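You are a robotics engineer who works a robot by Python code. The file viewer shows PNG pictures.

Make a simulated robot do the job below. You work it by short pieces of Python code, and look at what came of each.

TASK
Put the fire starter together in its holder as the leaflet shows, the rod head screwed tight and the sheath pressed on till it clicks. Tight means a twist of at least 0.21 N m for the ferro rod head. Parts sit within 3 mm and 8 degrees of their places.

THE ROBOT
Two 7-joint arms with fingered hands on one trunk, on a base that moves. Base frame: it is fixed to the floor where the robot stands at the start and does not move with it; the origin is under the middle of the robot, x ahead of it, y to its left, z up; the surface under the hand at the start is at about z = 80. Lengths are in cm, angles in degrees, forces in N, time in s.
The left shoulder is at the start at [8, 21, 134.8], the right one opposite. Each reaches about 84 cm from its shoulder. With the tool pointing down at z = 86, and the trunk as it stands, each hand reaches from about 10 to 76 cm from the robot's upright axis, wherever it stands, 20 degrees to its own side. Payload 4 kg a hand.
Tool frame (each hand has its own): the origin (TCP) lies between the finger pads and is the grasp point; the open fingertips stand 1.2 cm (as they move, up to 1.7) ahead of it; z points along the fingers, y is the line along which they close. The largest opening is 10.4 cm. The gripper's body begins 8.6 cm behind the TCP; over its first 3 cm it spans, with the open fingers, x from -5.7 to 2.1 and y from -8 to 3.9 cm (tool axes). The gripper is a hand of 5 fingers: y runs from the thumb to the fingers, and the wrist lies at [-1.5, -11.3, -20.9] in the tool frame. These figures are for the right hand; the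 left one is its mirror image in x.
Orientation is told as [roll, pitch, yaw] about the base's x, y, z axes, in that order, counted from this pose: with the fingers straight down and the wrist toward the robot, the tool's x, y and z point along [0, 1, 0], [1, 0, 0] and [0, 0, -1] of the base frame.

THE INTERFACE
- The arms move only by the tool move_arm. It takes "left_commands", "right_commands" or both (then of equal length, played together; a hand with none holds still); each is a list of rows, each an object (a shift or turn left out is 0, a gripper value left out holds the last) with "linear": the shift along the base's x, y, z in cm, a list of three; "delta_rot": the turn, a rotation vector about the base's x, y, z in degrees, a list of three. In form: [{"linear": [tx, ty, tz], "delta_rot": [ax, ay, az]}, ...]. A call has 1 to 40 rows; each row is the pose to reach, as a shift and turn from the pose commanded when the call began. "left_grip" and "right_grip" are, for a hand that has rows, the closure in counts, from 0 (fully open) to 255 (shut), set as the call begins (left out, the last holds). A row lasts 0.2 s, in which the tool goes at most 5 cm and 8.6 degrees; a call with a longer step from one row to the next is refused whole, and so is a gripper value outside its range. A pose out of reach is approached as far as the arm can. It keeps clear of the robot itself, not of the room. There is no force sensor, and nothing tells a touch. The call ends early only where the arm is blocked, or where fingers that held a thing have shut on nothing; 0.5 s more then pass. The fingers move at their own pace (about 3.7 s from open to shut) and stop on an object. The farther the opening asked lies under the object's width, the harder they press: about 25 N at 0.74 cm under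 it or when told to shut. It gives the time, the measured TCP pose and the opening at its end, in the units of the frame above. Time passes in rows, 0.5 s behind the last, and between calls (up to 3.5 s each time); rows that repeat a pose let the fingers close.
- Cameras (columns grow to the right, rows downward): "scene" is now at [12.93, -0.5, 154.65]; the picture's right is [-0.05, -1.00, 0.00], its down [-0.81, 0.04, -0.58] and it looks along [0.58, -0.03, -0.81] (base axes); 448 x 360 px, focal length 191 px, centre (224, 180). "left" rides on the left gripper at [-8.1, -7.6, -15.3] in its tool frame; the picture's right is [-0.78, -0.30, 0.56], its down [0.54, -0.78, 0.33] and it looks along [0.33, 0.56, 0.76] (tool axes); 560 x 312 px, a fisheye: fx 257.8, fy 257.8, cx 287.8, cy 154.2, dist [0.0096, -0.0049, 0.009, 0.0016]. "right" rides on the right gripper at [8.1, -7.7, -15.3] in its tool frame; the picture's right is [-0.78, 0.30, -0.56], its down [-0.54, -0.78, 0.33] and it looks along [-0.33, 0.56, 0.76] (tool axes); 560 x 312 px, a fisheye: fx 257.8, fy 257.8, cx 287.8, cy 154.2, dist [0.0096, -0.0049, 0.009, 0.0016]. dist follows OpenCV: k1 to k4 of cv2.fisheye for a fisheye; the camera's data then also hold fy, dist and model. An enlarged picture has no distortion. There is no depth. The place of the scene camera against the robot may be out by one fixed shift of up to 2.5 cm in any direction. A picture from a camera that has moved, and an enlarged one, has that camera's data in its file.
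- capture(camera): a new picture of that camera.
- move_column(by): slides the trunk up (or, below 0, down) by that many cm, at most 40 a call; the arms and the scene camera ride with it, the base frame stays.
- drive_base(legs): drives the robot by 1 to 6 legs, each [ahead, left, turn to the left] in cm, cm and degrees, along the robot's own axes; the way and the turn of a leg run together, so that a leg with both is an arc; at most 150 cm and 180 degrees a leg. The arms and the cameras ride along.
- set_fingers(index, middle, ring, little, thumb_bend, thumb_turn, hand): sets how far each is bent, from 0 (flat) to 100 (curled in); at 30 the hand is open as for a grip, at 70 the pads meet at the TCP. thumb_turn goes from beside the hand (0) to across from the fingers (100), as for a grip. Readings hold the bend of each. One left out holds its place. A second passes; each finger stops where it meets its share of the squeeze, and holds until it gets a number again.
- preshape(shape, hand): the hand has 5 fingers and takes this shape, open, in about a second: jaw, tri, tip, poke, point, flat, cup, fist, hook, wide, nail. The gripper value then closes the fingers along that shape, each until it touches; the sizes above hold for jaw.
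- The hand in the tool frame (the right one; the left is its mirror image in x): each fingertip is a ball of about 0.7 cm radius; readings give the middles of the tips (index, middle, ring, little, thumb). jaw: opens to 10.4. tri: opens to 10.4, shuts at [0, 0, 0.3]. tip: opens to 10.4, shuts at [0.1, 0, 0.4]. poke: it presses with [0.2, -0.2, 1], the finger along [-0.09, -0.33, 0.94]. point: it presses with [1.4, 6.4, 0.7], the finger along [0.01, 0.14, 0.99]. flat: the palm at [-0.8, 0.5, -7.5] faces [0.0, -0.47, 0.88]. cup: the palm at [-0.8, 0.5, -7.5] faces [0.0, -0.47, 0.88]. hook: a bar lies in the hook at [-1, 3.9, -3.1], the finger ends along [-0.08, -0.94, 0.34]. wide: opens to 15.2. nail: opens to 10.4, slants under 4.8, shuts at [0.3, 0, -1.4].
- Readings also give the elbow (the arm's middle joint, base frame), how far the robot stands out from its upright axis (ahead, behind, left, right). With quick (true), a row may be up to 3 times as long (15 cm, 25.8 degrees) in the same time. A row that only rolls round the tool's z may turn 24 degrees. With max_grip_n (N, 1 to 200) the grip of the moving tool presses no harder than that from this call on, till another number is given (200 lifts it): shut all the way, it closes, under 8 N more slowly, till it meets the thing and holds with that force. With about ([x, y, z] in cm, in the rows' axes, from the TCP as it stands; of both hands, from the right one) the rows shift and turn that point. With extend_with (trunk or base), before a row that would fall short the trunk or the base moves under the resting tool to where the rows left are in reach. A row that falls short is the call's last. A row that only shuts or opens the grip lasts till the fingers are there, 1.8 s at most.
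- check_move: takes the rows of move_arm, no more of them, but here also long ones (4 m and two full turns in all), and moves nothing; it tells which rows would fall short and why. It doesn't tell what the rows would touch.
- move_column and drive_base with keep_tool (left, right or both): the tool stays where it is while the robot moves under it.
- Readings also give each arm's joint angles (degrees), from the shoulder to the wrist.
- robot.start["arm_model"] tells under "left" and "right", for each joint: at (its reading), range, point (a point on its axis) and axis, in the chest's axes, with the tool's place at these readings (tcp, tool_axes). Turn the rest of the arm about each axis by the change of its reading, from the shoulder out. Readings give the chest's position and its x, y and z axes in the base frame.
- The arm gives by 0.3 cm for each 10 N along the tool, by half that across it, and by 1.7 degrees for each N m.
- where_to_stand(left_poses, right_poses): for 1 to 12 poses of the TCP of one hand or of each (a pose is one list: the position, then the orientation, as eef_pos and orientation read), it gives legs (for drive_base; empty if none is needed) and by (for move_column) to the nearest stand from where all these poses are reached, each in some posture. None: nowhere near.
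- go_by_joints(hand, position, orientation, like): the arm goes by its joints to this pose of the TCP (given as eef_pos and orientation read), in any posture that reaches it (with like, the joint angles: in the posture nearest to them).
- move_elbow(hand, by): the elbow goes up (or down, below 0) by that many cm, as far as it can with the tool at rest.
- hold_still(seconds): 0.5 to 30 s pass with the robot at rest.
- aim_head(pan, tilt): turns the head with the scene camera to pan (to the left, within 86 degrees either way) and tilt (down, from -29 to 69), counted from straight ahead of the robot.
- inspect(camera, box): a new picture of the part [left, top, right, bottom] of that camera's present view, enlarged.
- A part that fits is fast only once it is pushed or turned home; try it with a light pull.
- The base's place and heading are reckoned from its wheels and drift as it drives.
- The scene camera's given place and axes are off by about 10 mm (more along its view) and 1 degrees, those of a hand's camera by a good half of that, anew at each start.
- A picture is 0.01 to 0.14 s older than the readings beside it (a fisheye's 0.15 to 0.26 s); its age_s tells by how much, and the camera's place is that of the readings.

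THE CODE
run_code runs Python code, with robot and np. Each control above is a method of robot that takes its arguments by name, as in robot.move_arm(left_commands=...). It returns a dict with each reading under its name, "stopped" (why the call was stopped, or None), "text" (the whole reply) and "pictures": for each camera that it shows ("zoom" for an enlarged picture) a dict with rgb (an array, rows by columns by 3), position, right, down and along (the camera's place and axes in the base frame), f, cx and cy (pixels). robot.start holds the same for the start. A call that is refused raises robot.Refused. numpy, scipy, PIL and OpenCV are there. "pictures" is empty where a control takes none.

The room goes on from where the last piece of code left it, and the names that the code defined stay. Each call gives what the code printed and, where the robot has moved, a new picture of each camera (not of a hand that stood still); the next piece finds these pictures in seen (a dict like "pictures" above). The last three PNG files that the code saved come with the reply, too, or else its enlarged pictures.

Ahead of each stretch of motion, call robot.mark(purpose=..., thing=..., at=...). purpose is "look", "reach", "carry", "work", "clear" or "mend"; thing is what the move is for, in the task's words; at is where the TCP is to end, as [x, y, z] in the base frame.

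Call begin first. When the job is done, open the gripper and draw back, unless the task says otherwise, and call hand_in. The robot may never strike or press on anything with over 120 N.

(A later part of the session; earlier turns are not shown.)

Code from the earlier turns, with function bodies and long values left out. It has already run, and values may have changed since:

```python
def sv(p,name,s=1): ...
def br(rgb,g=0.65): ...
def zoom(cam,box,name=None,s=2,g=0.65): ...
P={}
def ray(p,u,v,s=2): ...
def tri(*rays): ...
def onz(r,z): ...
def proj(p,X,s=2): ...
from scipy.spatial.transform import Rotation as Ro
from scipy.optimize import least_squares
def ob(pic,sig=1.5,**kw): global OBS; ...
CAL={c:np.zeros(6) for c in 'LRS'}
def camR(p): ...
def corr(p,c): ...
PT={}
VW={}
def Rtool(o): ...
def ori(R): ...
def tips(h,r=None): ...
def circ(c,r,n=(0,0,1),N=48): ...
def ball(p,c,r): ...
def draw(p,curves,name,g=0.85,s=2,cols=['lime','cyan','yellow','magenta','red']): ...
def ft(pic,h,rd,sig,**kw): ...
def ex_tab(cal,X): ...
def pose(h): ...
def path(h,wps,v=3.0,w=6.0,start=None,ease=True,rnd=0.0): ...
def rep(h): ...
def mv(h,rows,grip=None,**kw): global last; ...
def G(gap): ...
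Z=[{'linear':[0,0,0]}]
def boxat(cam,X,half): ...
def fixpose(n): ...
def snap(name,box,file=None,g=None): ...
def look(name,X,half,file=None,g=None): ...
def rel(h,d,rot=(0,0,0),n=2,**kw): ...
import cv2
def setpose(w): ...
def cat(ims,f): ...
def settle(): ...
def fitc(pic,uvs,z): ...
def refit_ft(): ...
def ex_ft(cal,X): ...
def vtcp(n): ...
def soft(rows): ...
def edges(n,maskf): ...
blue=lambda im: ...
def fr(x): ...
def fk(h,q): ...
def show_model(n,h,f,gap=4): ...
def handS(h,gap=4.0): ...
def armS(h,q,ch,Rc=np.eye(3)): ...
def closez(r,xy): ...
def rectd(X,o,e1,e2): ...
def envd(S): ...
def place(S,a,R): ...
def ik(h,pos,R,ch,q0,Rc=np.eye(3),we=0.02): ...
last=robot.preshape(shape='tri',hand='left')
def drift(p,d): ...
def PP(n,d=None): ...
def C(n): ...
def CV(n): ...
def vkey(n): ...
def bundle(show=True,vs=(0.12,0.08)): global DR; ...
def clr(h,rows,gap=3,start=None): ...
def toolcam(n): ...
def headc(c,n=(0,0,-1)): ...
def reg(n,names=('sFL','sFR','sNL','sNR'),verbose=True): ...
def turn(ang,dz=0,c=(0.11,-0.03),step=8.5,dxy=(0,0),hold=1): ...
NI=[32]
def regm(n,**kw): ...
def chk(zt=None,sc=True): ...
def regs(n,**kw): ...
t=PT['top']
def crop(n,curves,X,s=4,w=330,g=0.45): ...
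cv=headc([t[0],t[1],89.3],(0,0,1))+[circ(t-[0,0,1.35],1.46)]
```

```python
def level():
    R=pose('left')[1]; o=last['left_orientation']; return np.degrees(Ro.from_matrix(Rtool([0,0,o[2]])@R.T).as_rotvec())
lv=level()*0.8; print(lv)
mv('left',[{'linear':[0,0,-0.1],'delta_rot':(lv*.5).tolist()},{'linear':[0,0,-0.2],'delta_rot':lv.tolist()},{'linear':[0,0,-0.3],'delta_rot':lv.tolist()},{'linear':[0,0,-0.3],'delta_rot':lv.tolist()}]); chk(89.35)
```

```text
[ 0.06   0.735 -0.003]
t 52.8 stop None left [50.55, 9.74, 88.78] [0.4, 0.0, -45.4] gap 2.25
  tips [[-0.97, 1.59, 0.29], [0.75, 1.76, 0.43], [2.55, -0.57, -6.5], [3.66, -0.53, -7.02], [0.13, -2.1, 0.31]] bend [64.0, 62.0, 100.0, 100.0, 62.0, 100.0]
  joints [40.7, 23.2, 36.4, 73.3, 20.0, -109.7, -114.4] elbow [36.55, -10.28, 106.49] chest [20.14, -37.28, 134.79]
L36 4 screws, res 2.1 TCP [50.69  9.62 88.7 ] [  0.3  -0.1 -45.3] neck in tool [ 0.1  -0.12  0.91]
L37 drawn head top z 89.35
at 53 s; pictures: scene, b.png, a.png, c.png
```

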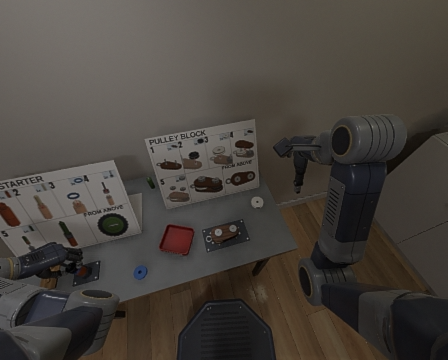

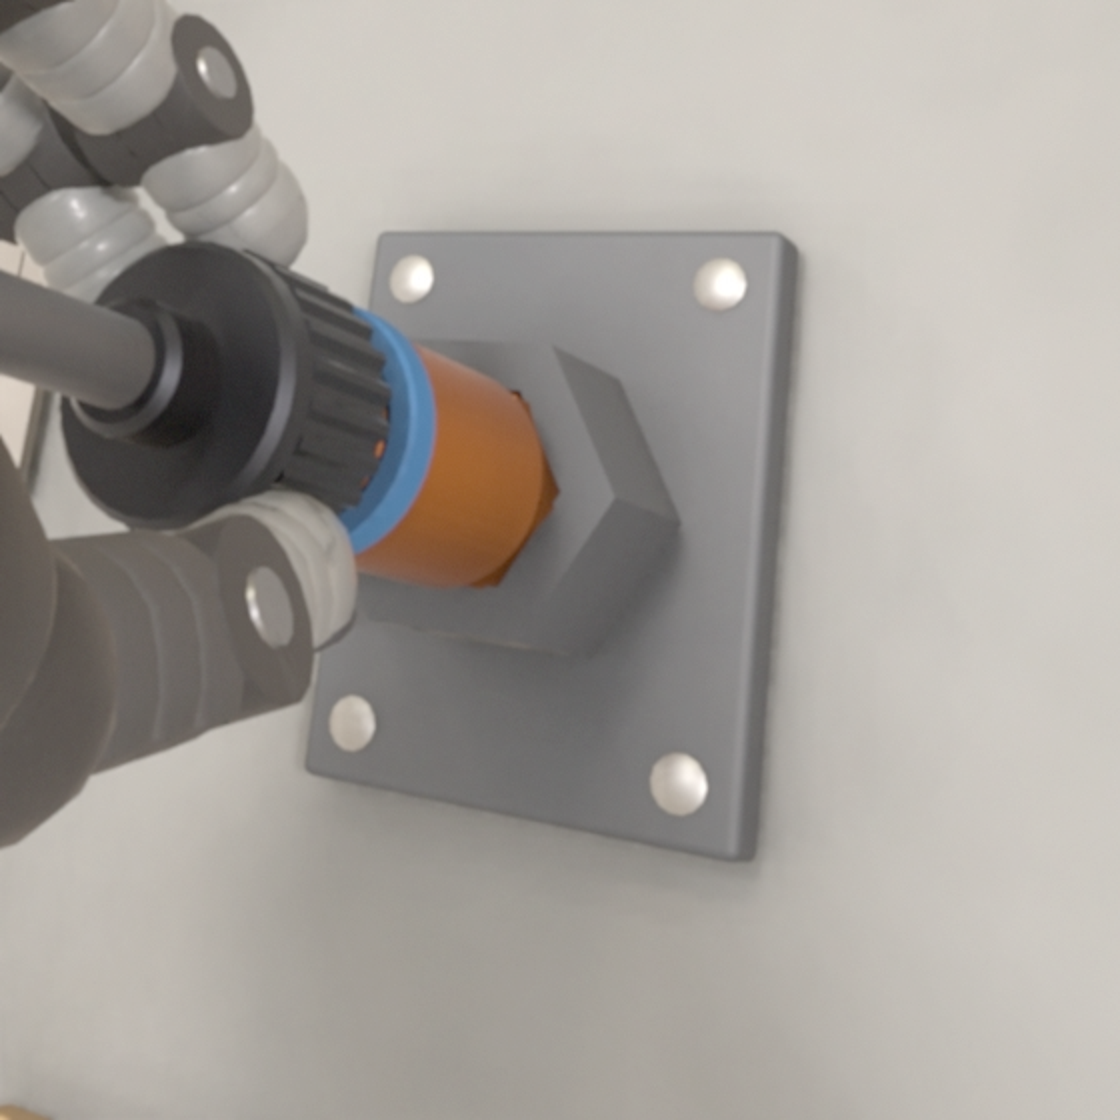

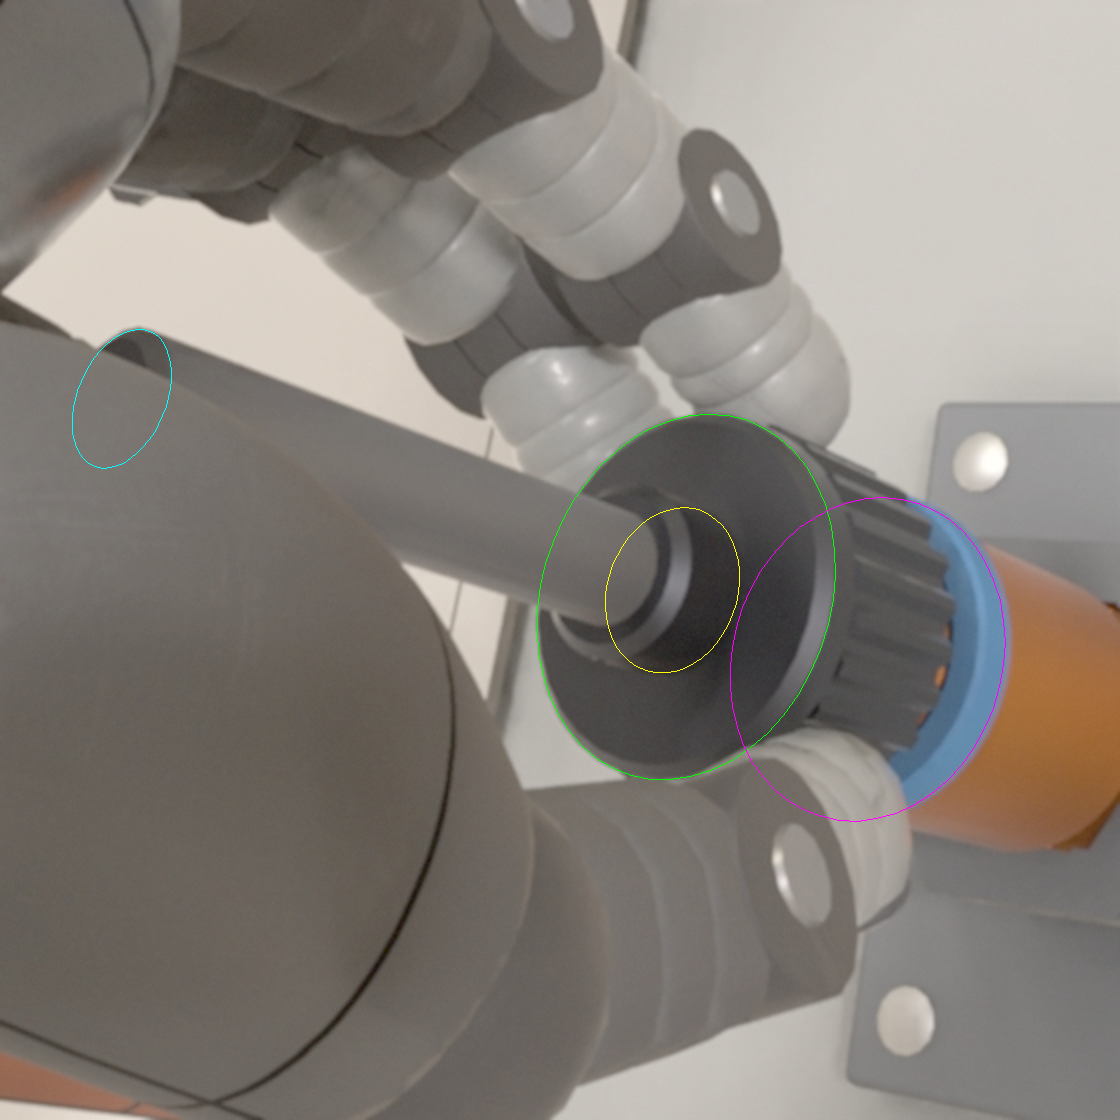

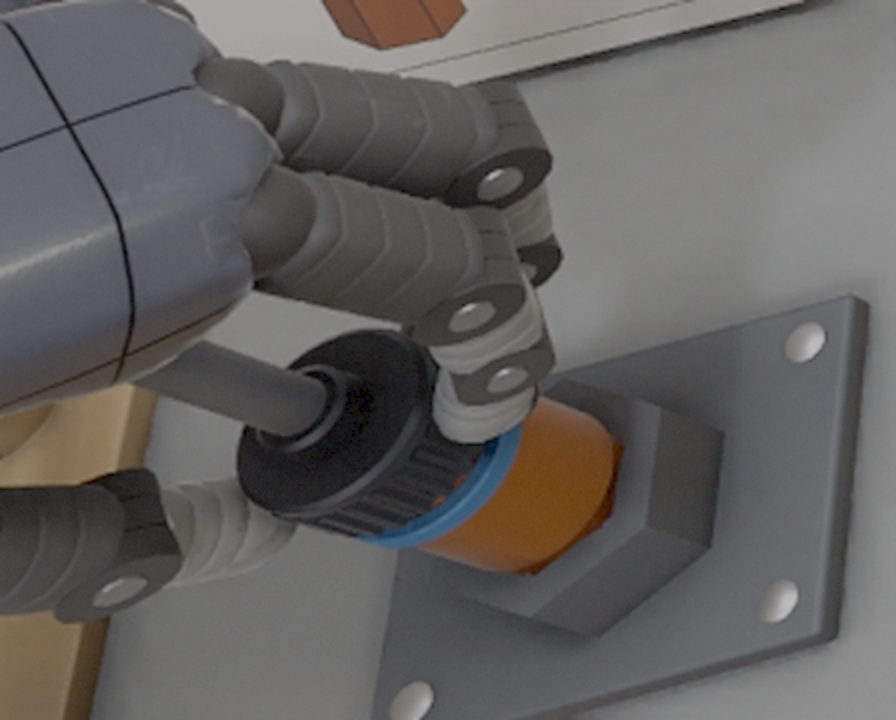

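```python
mv('left',[{'linear':[0,0,0.4]}],grip=G(4.5))
if last['left_finger_gap']<4.0: mv('left',Z)
mv('left',turn(175,0,step=16,hold=1)); chk(89.35,False)
```

```text
t 53.5 stop None left [50.54, 9.75, 88.8] [0.1, 0.1, -45.2] gap 2.61
  tips [[-0.95, 1.88, 0.41], [0.78, 1.99, 0.4], [2.55, -0.57, -6.5], [3.66, -0.53, -7.02], [0.04, -2.29, 0.29]] bend [61.0, 59.0, 100.0, 100.0, 59.0, 100.0]
  joints [40.7, 23.1, 36.3, 73.6, 20.0, -109.8, -114.1] elbow [36.46, -10.38, 106.71] chest [20.25, -37.15, 134.79]
t 54.2 stop None left [50.66, 9.63, 88.74] [0.0, 0.1, -45.2] gap 4.51
  tips [[-0.79, 2.89, 0.47], [0.82, 2.99, 0.42], [2.47, -0.68, -5.83], [3.65, -0.8, -6.31], [-0.01, -3.0, 0.33]] bend [53.0, 52.0, 97.0, 97.0, 51.0, 100.0]
  joints [40.7, 23.2, 36.3, 73.5, 19.9, -109.8, -114.0] elbow [36.33, -10.55, 106.54] chest [20.23, -37.14, 134.8]
t 57.3 stop None left [50.77, 9.77, 88.86] [0.1, 0.0, 130.1] gap 4.53
  tips [[-0.79, 2.89, 0.47], [0.82, 2.99, 0.42], [2.52, -0.7, -5.64], [3.56, -0.87, -6.21], [-0.07, -3.09, 0.29]] bend [53.0, 52.0, 95.0, 96.0, 51.0, 100.0]
  joints [15.9, 10.6, 15.9, 85.2, -40.1, -99.0, 93.2] elbow [31.49, -15.81, 105.1] chest [20.21, -37.2, 134.8]
L38 3 screws, res 0.6 TCP [50.82  9.91 88.78] [  0.   0. 130.] neck in tool [ 0.18 -0.02  0.99]
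L39 drawn head top z 89.35
at 57 s; pictures: scene, left, b.png, a.png
```

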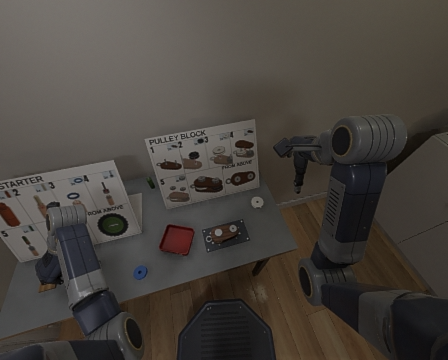

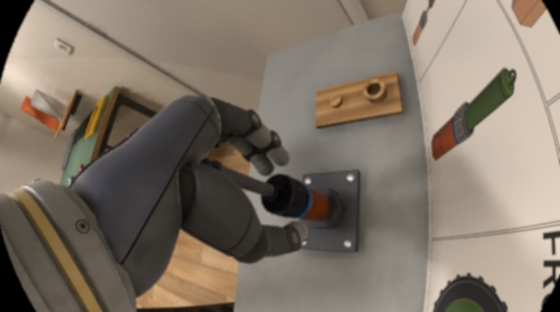

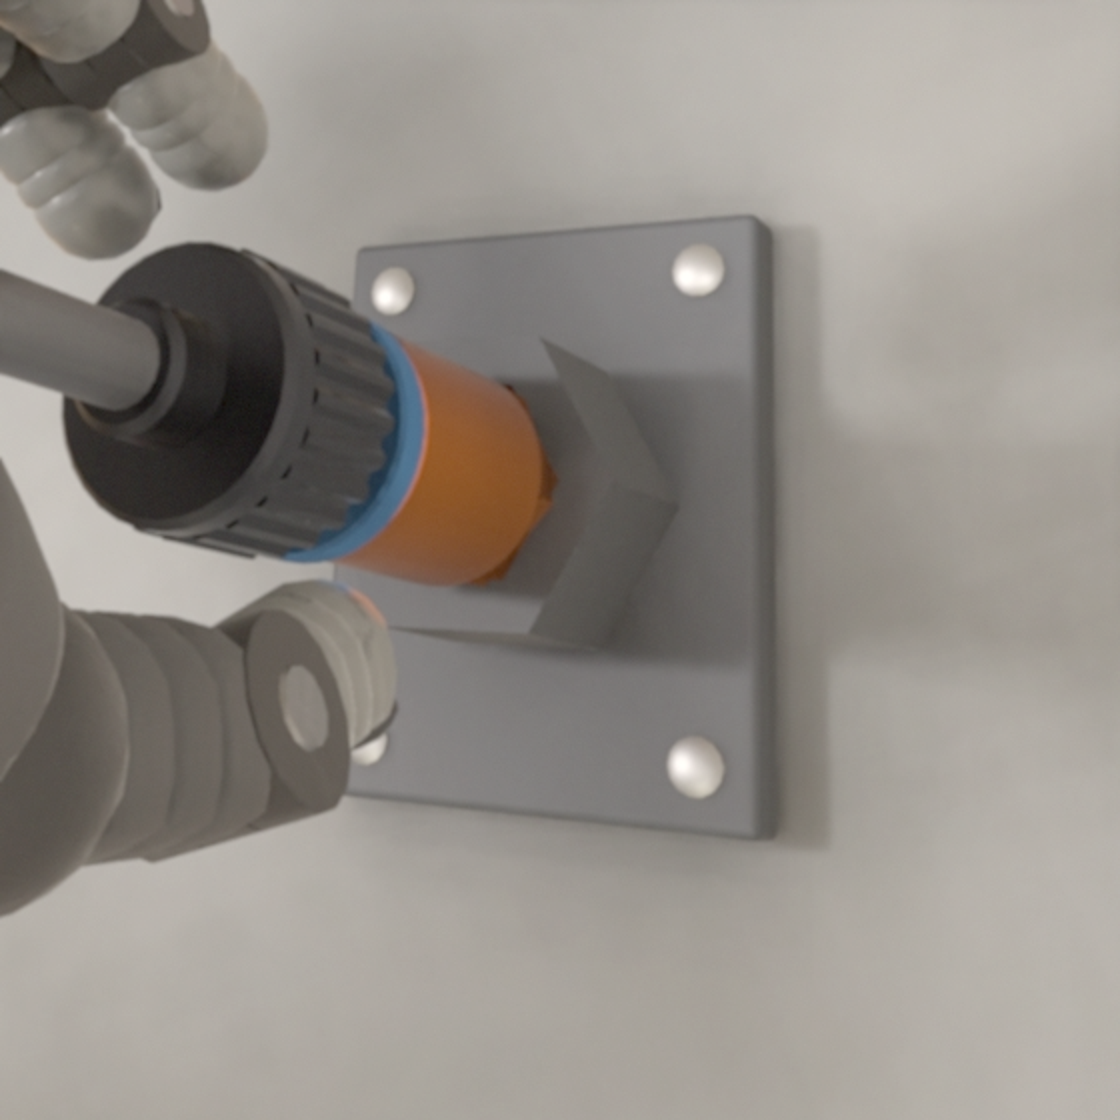

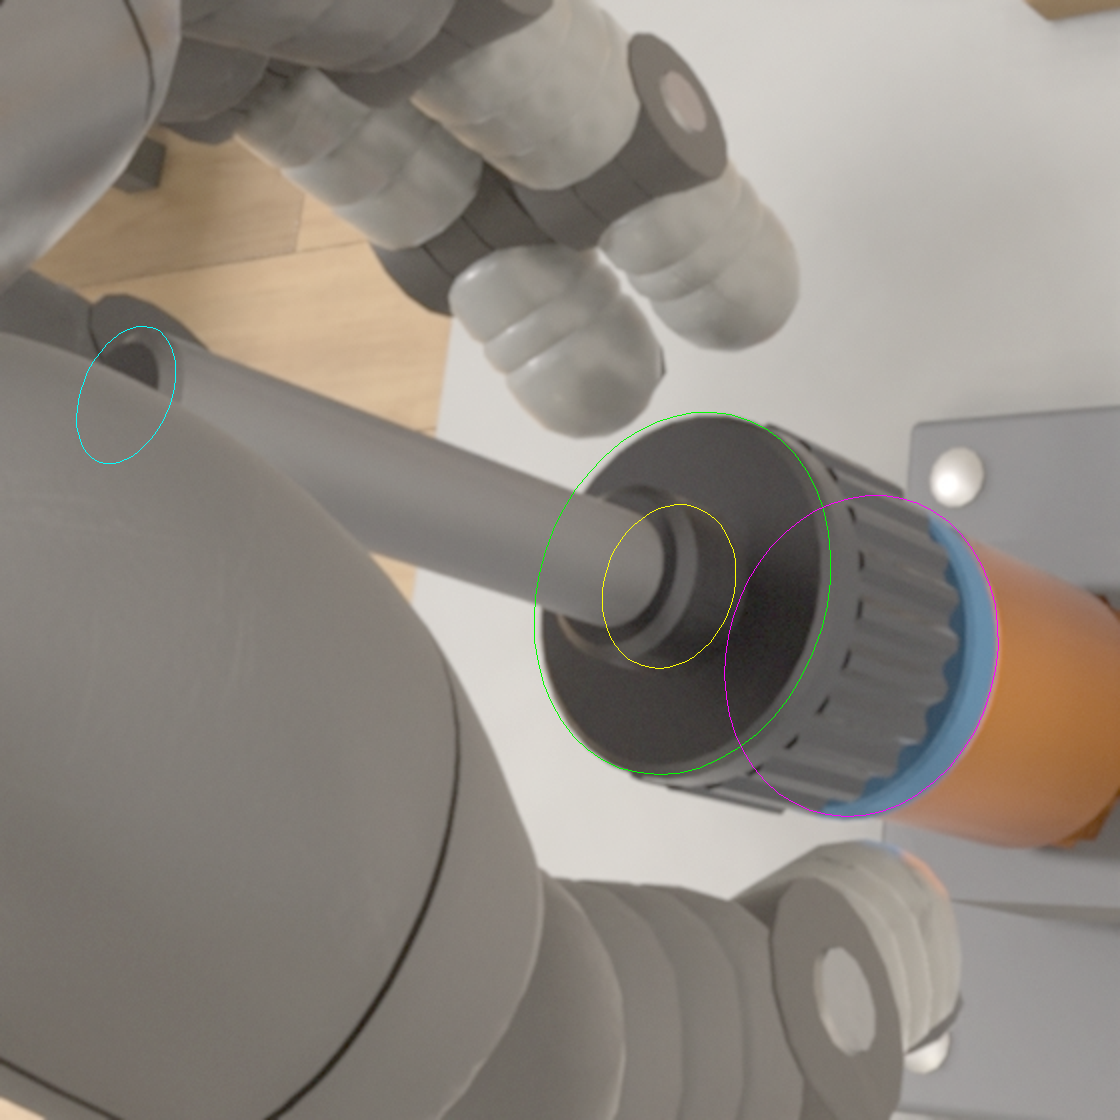

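```python
mv('left',Z,grip=255,max_grip_n=15)
rows=turn(-175,-0.1,step=12,hold=2)
for r_ in rows: r_['linear']=[r_['linear'][0],r_['linear'][1],r_['linear'][2]]
rows=[{'linear':(np.array(r_['linear'])+[0,0,-0.1]).tolist(),'delta_rot':r_['delta_rot']} for r_ in rows]
mv('left',rows); chk(89.35)
```

```text
t 59.0 stop None left [50.84, 10.06, 88.7] [0.0, -0.2, 129.9] gap 2.25
  tips [[-0.91, 1.76, 0.38], [0.89, 1.77, 0.37], [2.49, -0.67, -6.06], [3.62, -0.68, -6.6], [0.03, -2.0, 0.27]] bend [62.0, 62.0, 99.0, 100.0, 60.0, 100.0]
  joints [15.9, 10.6, 15.9, 85.1, -40.1, -98.9, 93.2] elbow [31.49, -15.81, 105.1] chest [20.26, -37.17, 134.8]
t 63.1 stop None left [50.7, 9.68, 88.56] [0.0, 0.1, -45.0] gap 2.2
  tips [[-0.95, 1.64, 0.44], [0.7, 1.81, 0.41], [2.48, -0.43, -6.52], [3.72, -0.5, -7.11], [0.11, -2.08, 0.27]] bend [63.0, 62.0, 100.0, 100.0, 61.0, 100.0]
  joints [40.2, 23.2, 37.2, 73.2, 19.5, -109.6, -114.3] elbow [36.49, -10.36, 106.55] chest [20.23, -37.16, 134.8]
L40 4 screws, res 1.4 TCP [50.73  9.64 88.54] [ -0.    0.1 -45. ] neck in tool [ 0.07 -0.13  0.75]
L41 drawn head top z 89.35
at 63 s; pictures: scene, left, b.png, a.png, c.png
```

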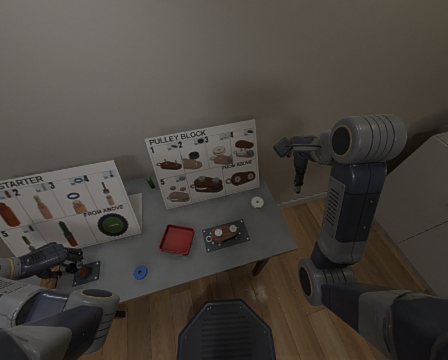

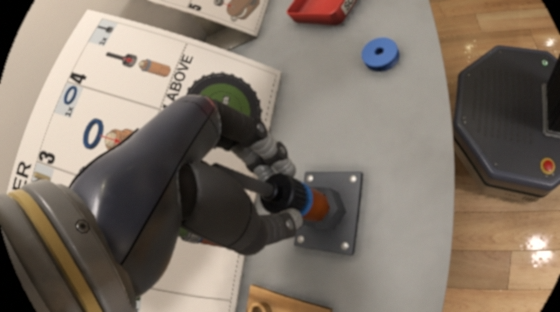

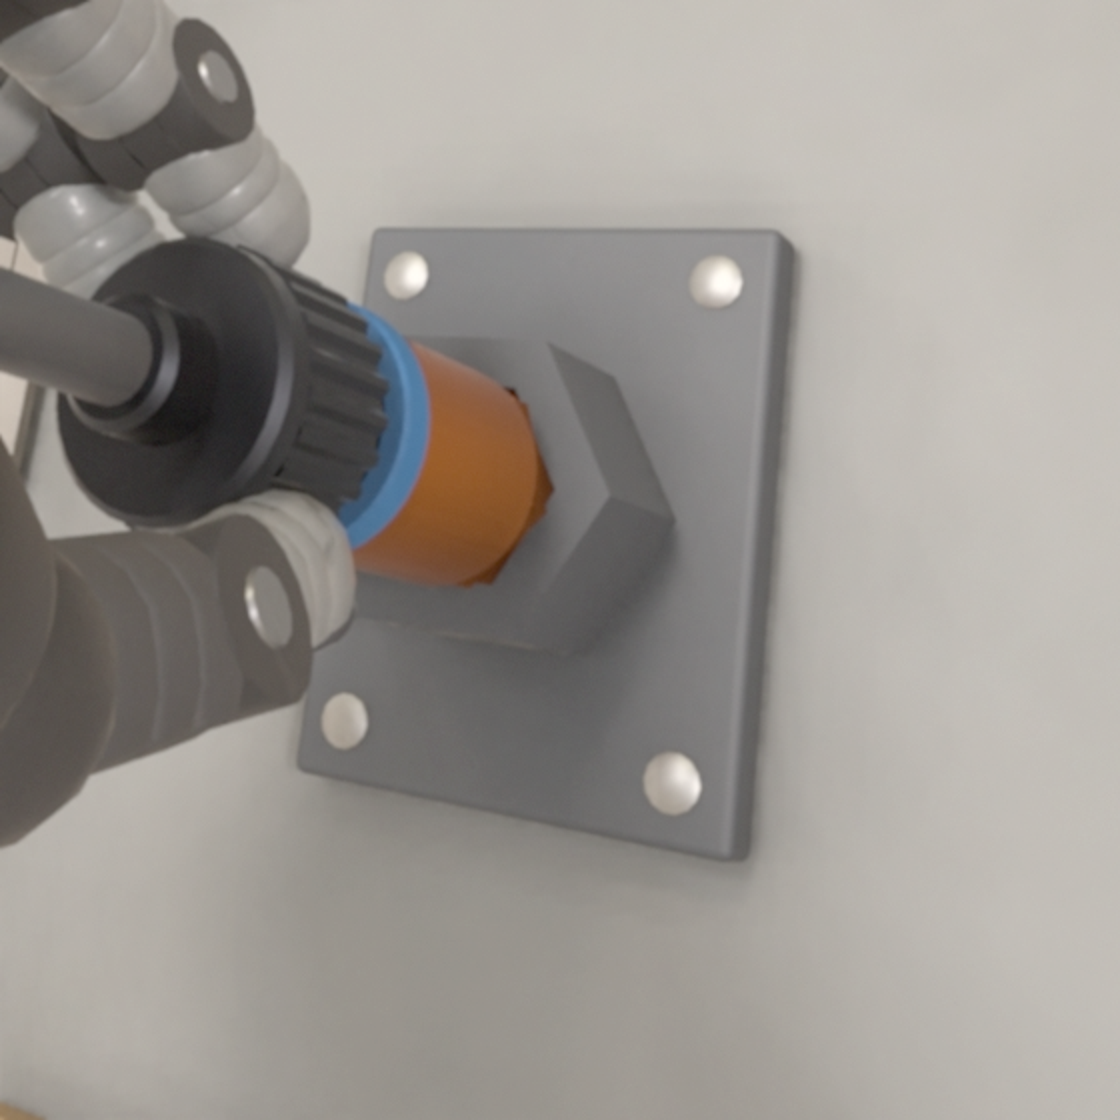

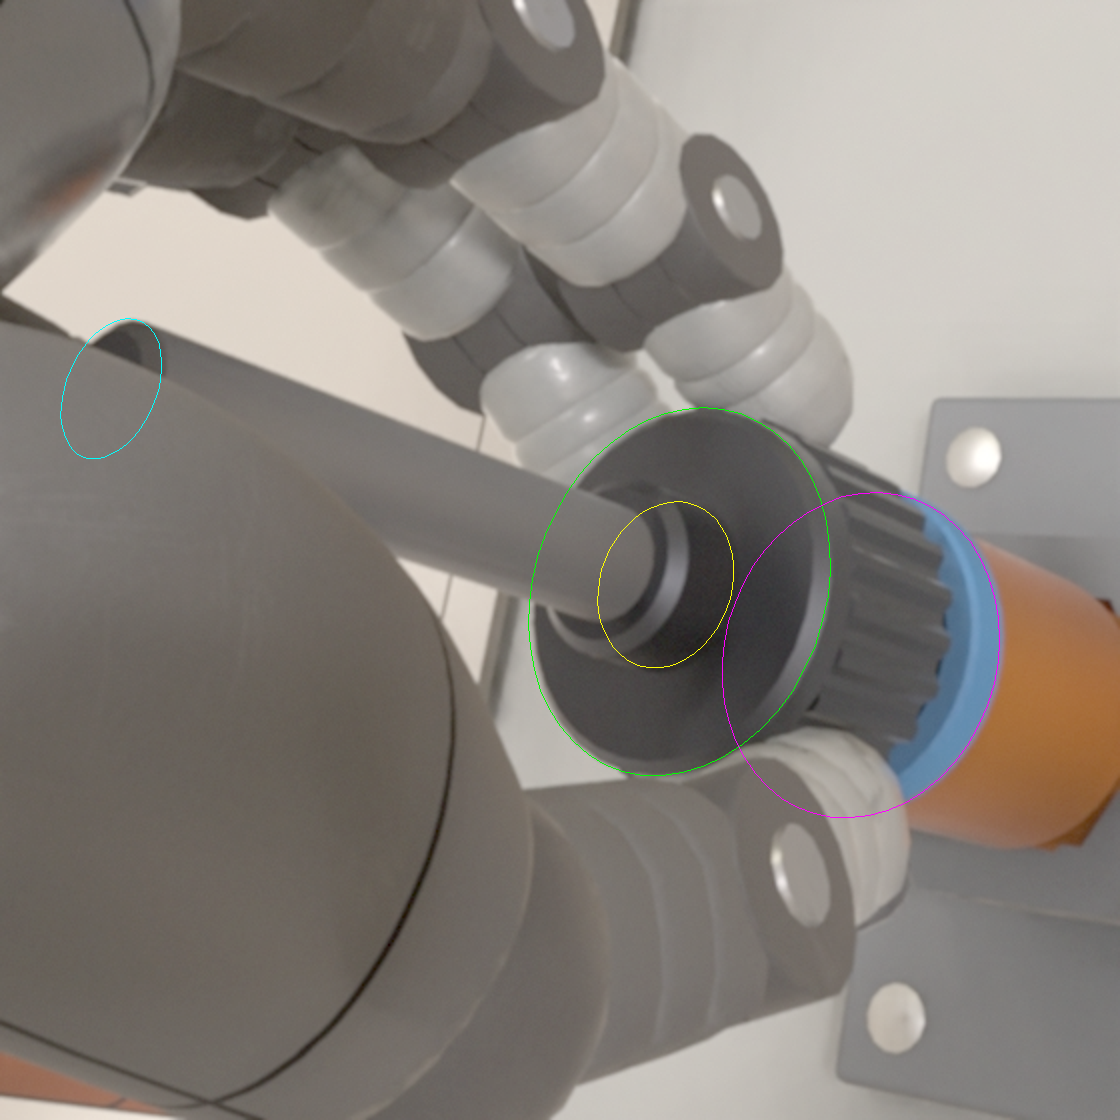

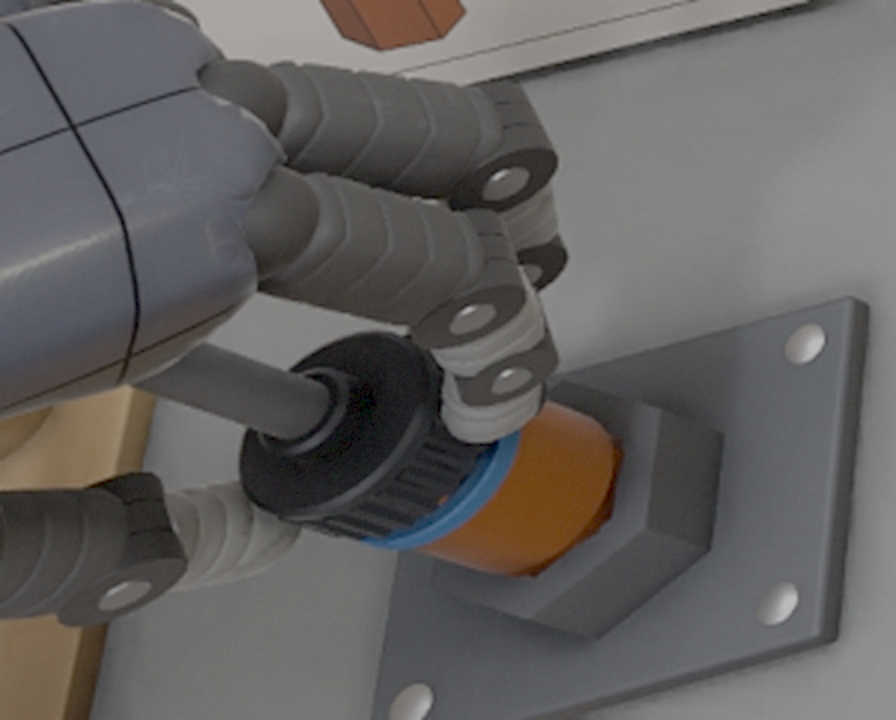

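```python
from scipy.ndimage import map_coordinates
def headz(n,z0):
    p=CV(n); g=cv2.GaussianBlur(P[n]['rgb'].astype(np.float32).mean(2),(0,0),0.6); t=PT['top']; best=[]
    zs=np.arange(z0-0.5,z0+0.3,0.005)
    d=t[:2]-p['position'][:2]; a0=np.arctan2(d[1],d[0]); an=a0+np.radians(np.linspace(28,60,25))
    e=np.c_[np.cos(an),np.sin(an),0*an]
    for z in zs:
        c=np.array([t[0],t[1],z-0.12]); o=proj(p,c+1.53*e,1); i=proj(p,c+1.45*e,1)
        best.append((map_coordinates(g,o.T[::-1],order=1)-map_coordinates(g,i.T[::-1],order=1)).mean())
    return round(zs[np.argmax(best)],3),round(max(best))
for n in('L35','L37','L41'): print(n,headz(n,89.3))
def back(ang,dz=0):
    mv('left',Z,grip=G(4.4)); mv('left',turn(ang,dz,c=(0.12,-0.03),step=20,hold=0))
def screw(ang,dz,step=16,F=15):
    mv('left',Z,grip=255,max_grip_n=F); mv('left',turn(-ang,dz,c=(0.12,-0.03),step=step,hold=1))
def rep(h):
    r=last; print('t',r['t'],'stop',r['stopped'],r[h+'_eef_pos'],r[h+'_orientation'],'gap',r[h+'_finger_gap'],'tips',[r[h+'_fingertips'][i] for i in(0,1,4)],'q',r[h+'_joint angles'])
r=robot.check_move(left_commands=turn(195,0,step=20,hold=0)); print(r['text'])
if r['text'].startswith('every row'):
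    back(195,0.08); screw(195,-0.13); chk(89.2); print(headz('L%d'%(NI[0]-1),89.2))
```

```text
L35 (np.float64(89.34), 82)
L37 (np.float64(89.335), 85)
L41 (np.float64(89.285), 91)
every row is in reach
left fingertips at the last pose, as now bent (base frame): [[49.8, 11.5, 88.1], [48.8, 10.1, 88.1], [49.8, 7.5, 95.0], [49.3, 6.5, 95.6], [52.5, 8.8, 88.3]]
t 64.6 stop None [50.63, 9.67, 88.45] [0.0, 0.1, -45.0] gap 4.39 tips [[-0.87, 2.92, 0.34], [0.77, 2.94, 0.34], [0.03, -3.01, 0.33]] q [40.3, 23.3, 37.1, 73.0, 19.4, -109.5, -114.4]
t 67.3 stop None [50.66, 9.87, 88.64] [-0.1, 0.0, 150.0] gap 4.4 tips [[-0.87, 2.92, 0.34], [0.77, 2.94, 0.34], [0.03, -3.01, 0.33]] q [16.1, 18.5, 20.0, 76.2, -41.4, -107.2, 107.7]
t 68.8 stop None [50.69, 9.84, 88.64] [-0.1, -0.1, 149.8] gap 2.33 tips [[-0.92, 1.7, 0.42], [0.86, 1.8, 0.32], [0.04, -2.13, 0.29]] q [16.0, 18.4, 20.0, 76.3, -41.3, -107.2, 107.6]
t 72.2 stop None [50.69, 9.73, 88.5] [-0.2, 0.0, -45.1] gap 2.24 tips [[-0.92, 1.7, 0.42], [0.8, 1.75, 0.4], [0.08, -1.99, 0.32]] q [39.8, 23.5, 37.8, 72.9, 19.1, -109.6, -114.6]
L42 4 screws, res 0.9 TCP [50.73  9.64 88.45] [ -0.2  -0.1 -45.1] neck in tool [ 0.07 -0.13  0.66]
L43 drawn head top z 89.2
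(np.float64(89.22), 90)
at 72 s; pictures: scene, b.png, a.png, c.png
```

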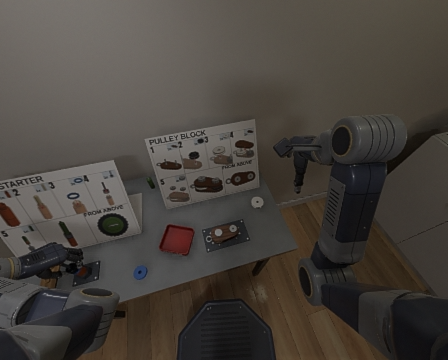

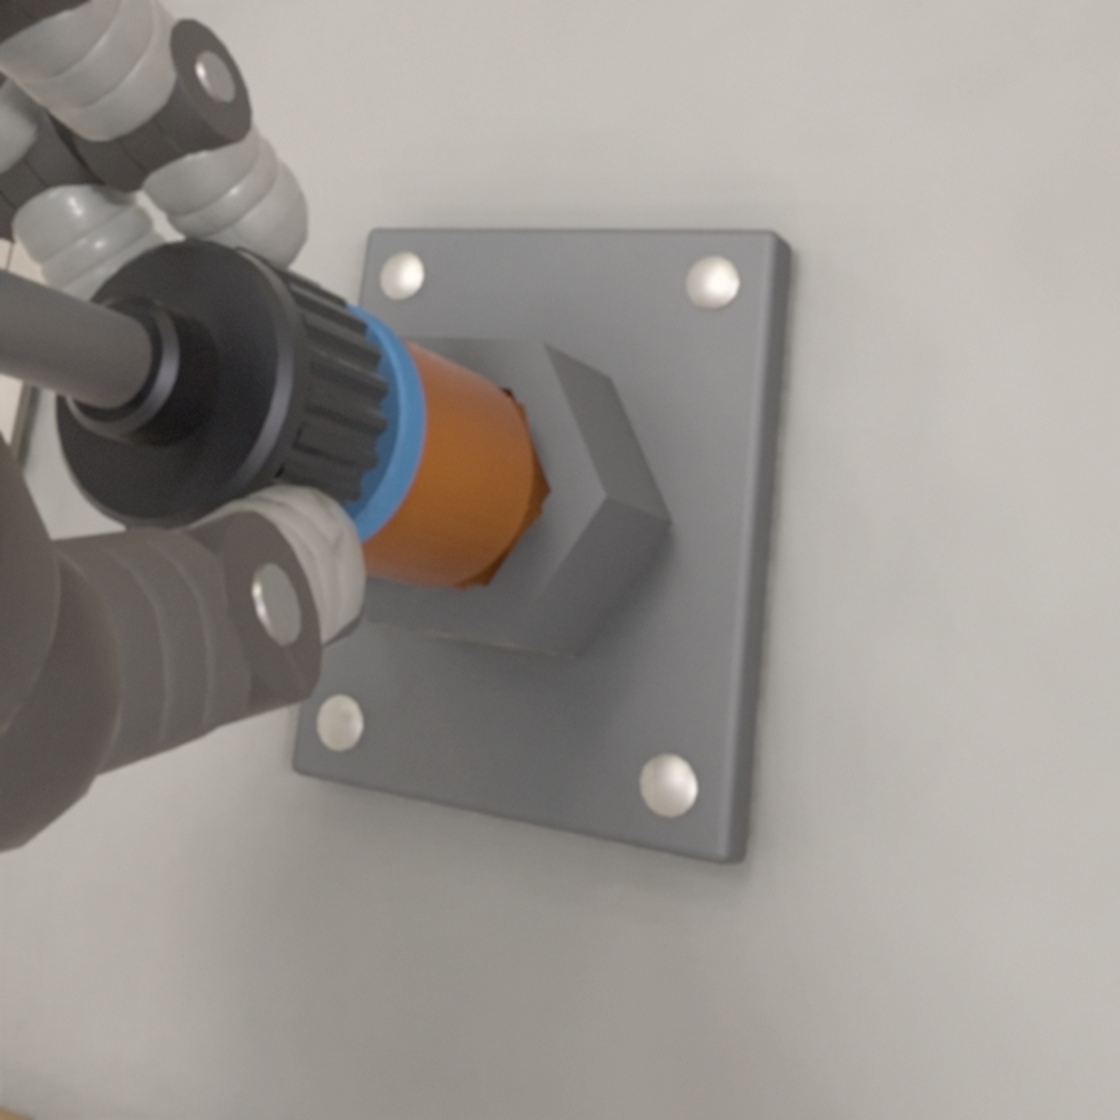

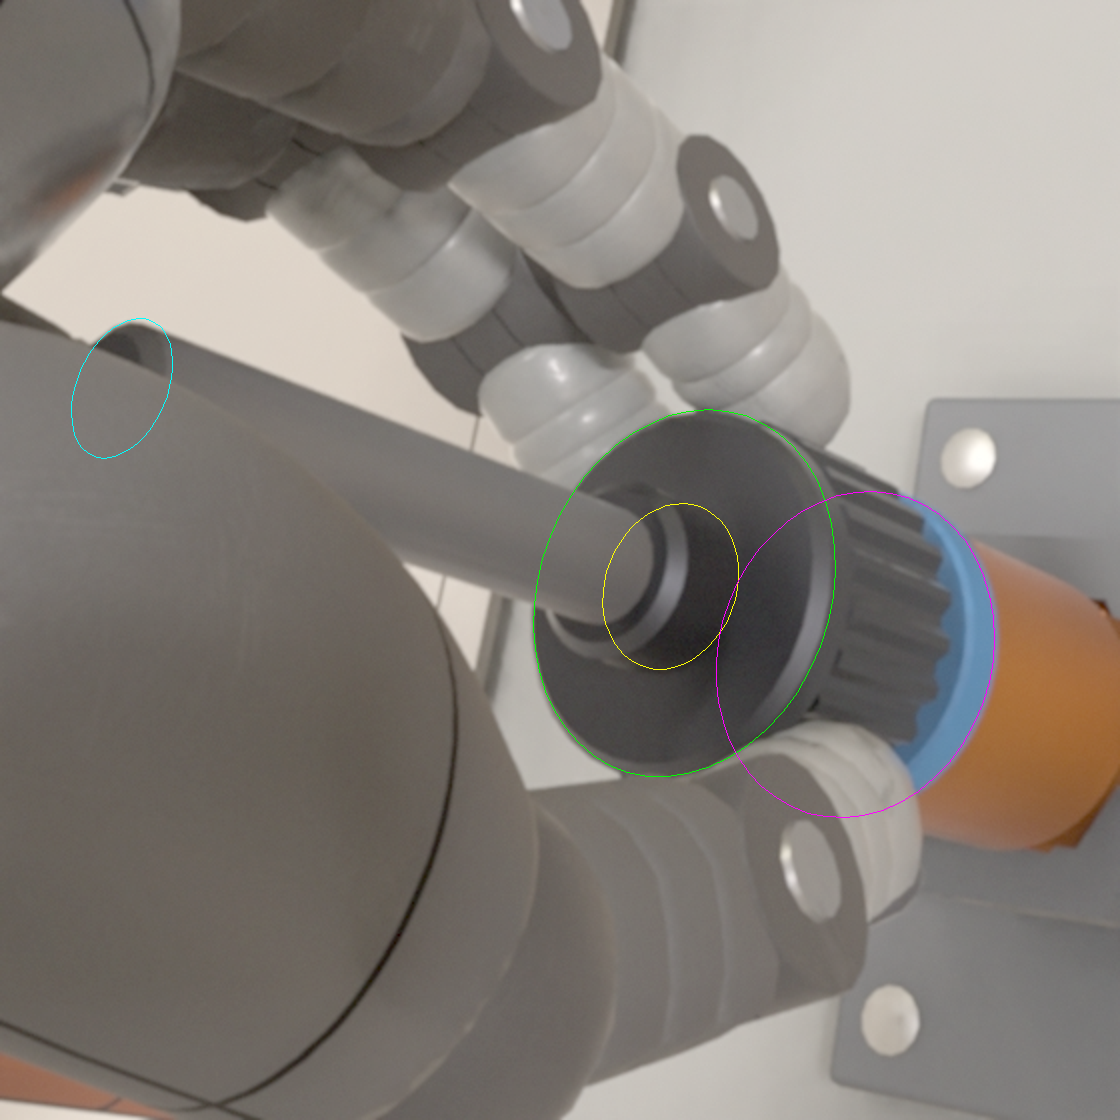

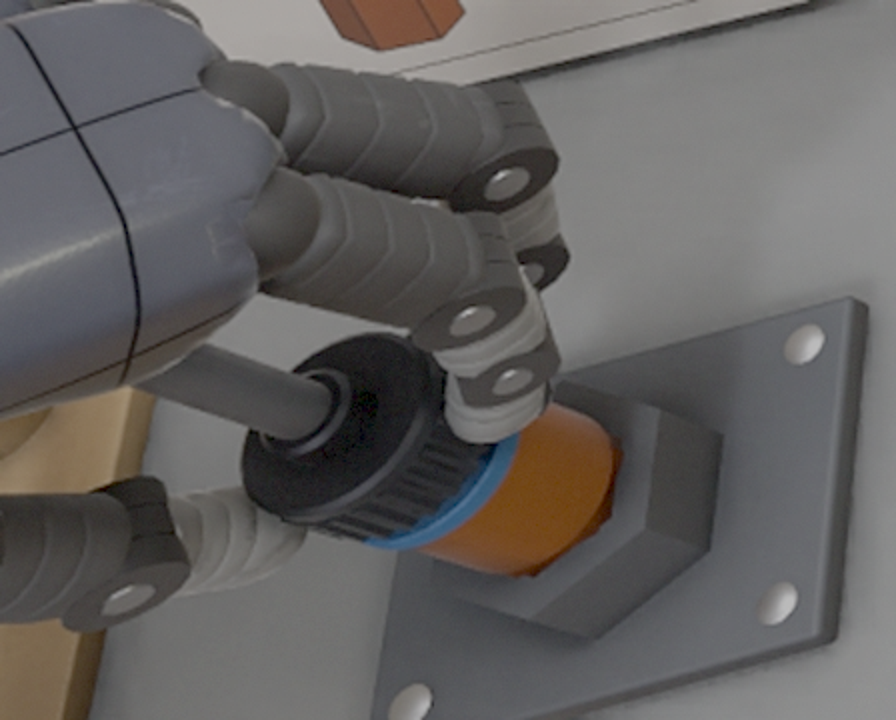

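```python
HZ=[89.22]
def stroke(up):
    back(195,up)
    if last['stopped']: return False
    screw(195,-0.07,step=18)
    chk(HZ[-1]-0.065); z,q=headz('L%d'%(NI[0]-1),HZ[-1]); HZ.append(z); print('HEAD',z,q)
    return not last['stopped'] and HZ[-2]-z>0.035 and abs(last['left_orientation'][2]+45.1)<0.35
for up in (0.12,0.07,0.05,0.0):
    if not stroke(up): break
```

```text
t 73.7 stop None [50.58, 9.68, 88.64] [-0.2, 0.1, -45.1] gap 4.47 tips [[-0.89, 2.95, 0.48], [0.84, 2.93, 0.41], [-0.04, -3.06, 0.42]] q [39.8, 23.5, 37.8, 72.9, 19.0, -109.6, -114.6]
t 76.6 stop None [50.9, 9.84, 88.79] [-0.1, 0.2, 149.9] gap 4.48 tips [[-0.89, 2.95, 0.48], [0.84, 2.93, 0.41], [-0.04, -3.06, 0.42]] q [15.5, 18.5, 20.9, 76.5, -41.4, -107.0, 107.4]
t 78.3 stop None [50.88, 9.86, 88.78] [0.0, 0.1, 149.7] gap 2.32 tips [[-0.92, 1.57, 0.44], [0.77, 1.8, 0.4], [0.01, -2.09, 0.27]] q [15.5, 18.4, 20.9, 76.5, -41.5, -107.0, 107.3]
t 81.2 stop None [50.63, 9.62, 88.58] [0.0, -0.1, -45.1] gap 2.14 tips [[-0.83, 1.71, 0.37], [0.98, 1.64, 0.42], [-0.18, -1.97, 0.26]] q [39.6, 23.6, 38.3, 72.9, 18.9, -109.8, -114.8]
L44 4 screws, res 1.3 TCP [50.75  9.76 88.52] [ -0.7  -0.6 -43.7] neck in tool [-0.02 -0.06  0.73]
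L45 drawn head top z 89.16
HEAD 89.26 90
at 81 s; pictures: scene, b.png, a.png, c.png
```

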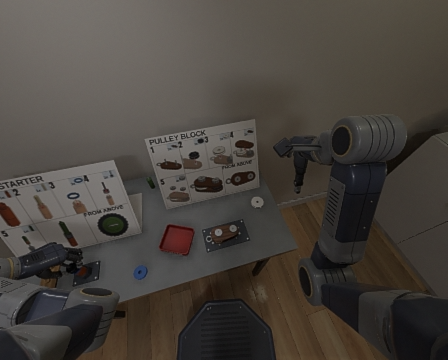

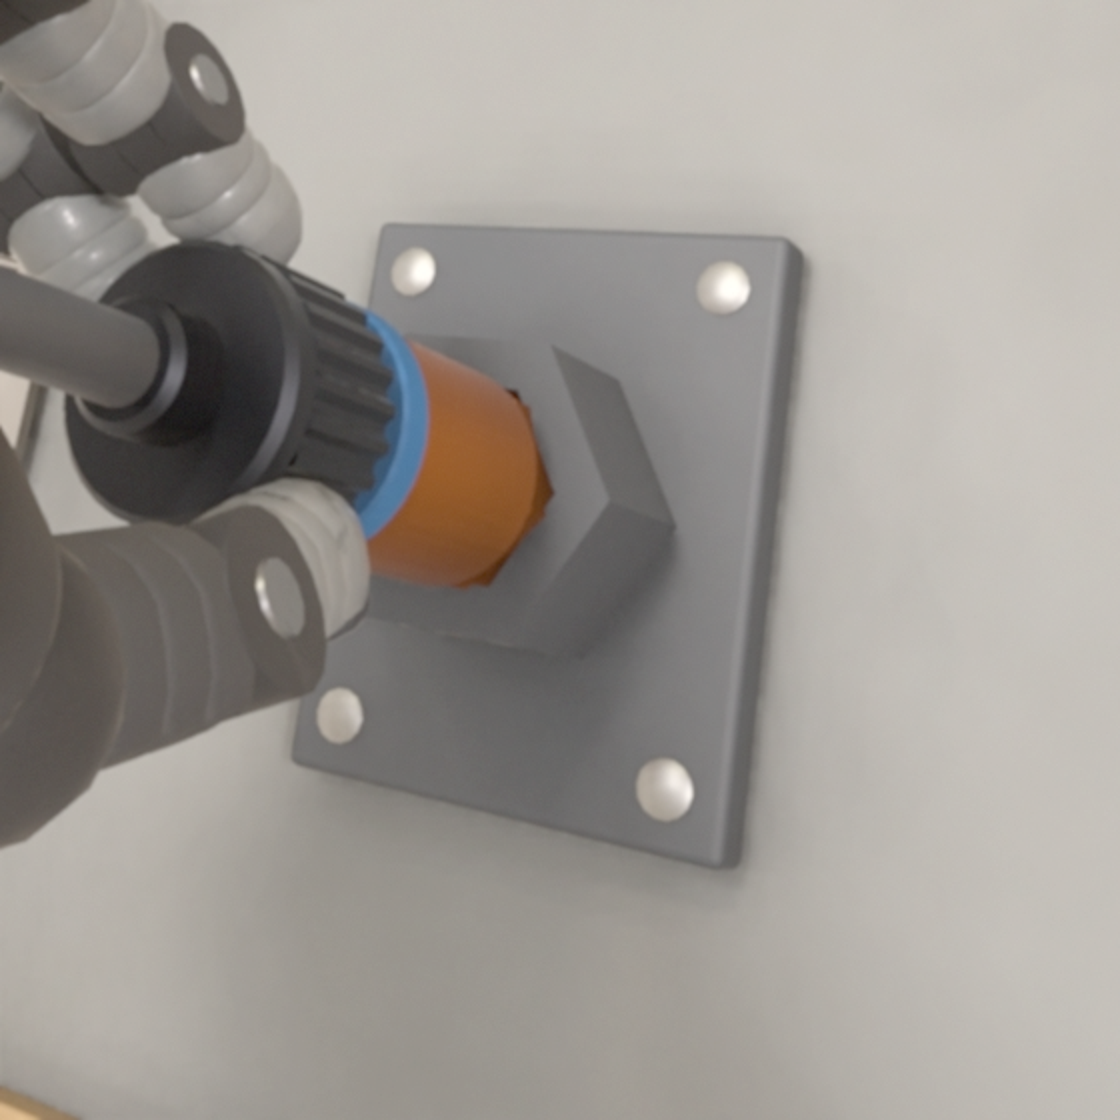

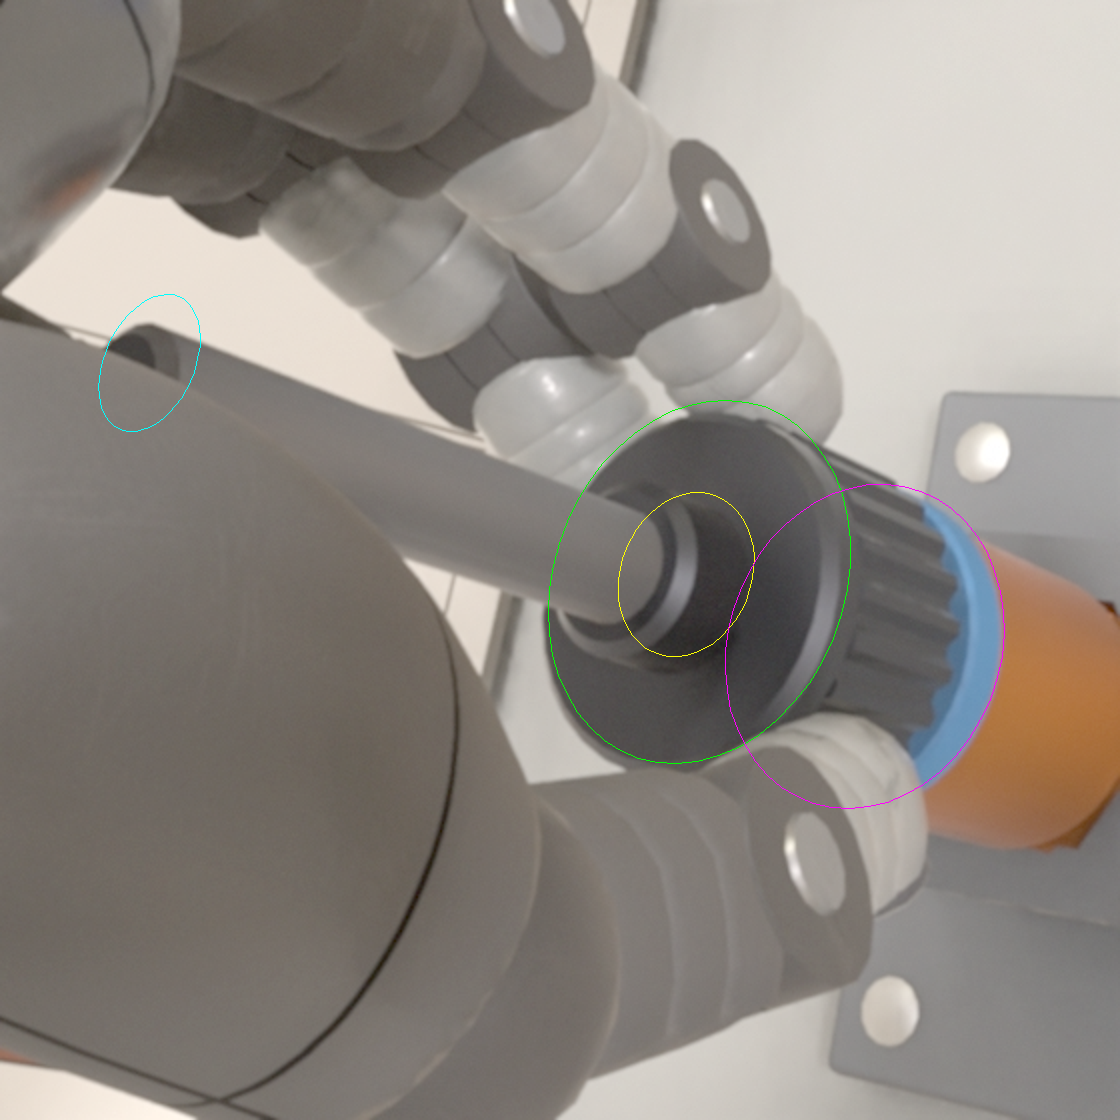

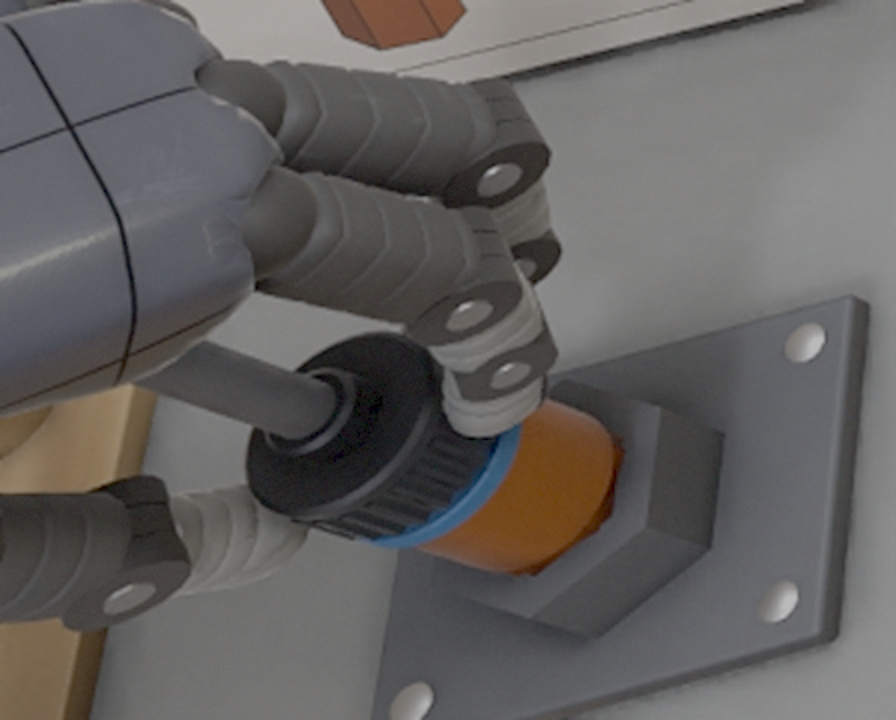

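```python
def shift(n0,n1,box):
    g=[cv2.resize(cv2.GaussianBlur(np.sqrt(P[n]['rgb'].astype(np.float32).mean(2)),(0,0),0.8),None,fx=8,fy=8,interpolation=cv2.INTER_CUBIC) for n in(n0,n1)]
    l,t_,r,b=[4*v for v in box]; m=150
    R=cv2.matchTemplate(g[1][t_-m:b+m,l-m:r+m],g[0][t_:b,l:r],cv2.TM_CCOEFF_NORMED); _,q,_,loc=cv2.minMaxLoc(R)
    return (np.array(loc)-m)/4.,q
t=PT['top']; gz=proj(CV('S34'),t+[0,0,1.2])-proj(CV('S34'),t+[0,0,2.2])
def hz_scene(n):
    s1=(shift('S34',n,(775,310,835,375))[0]+shift('S34',n,(750,570,810,635))[0])/2; s2,q=shift('S34',n,(235,365,385,478))
    return round(89.34-(s2-s1)@gz/(gz@gz),3),round(q,2)
print(gz,[ (n,hz_scene(n)) for n in('S36','S40','S42','S44')])
```

```text
[37.871 12.891] [('S36', (np.float64(89.331), 0.99)), ('S40', (np.float64(89.267), 1.0)), ('S42', (np.float64(89.195), 0.99)), ('S44', (np.float64(89.105), 0.99))]
at 81 s; pictures: none, as the robot has not moved
```

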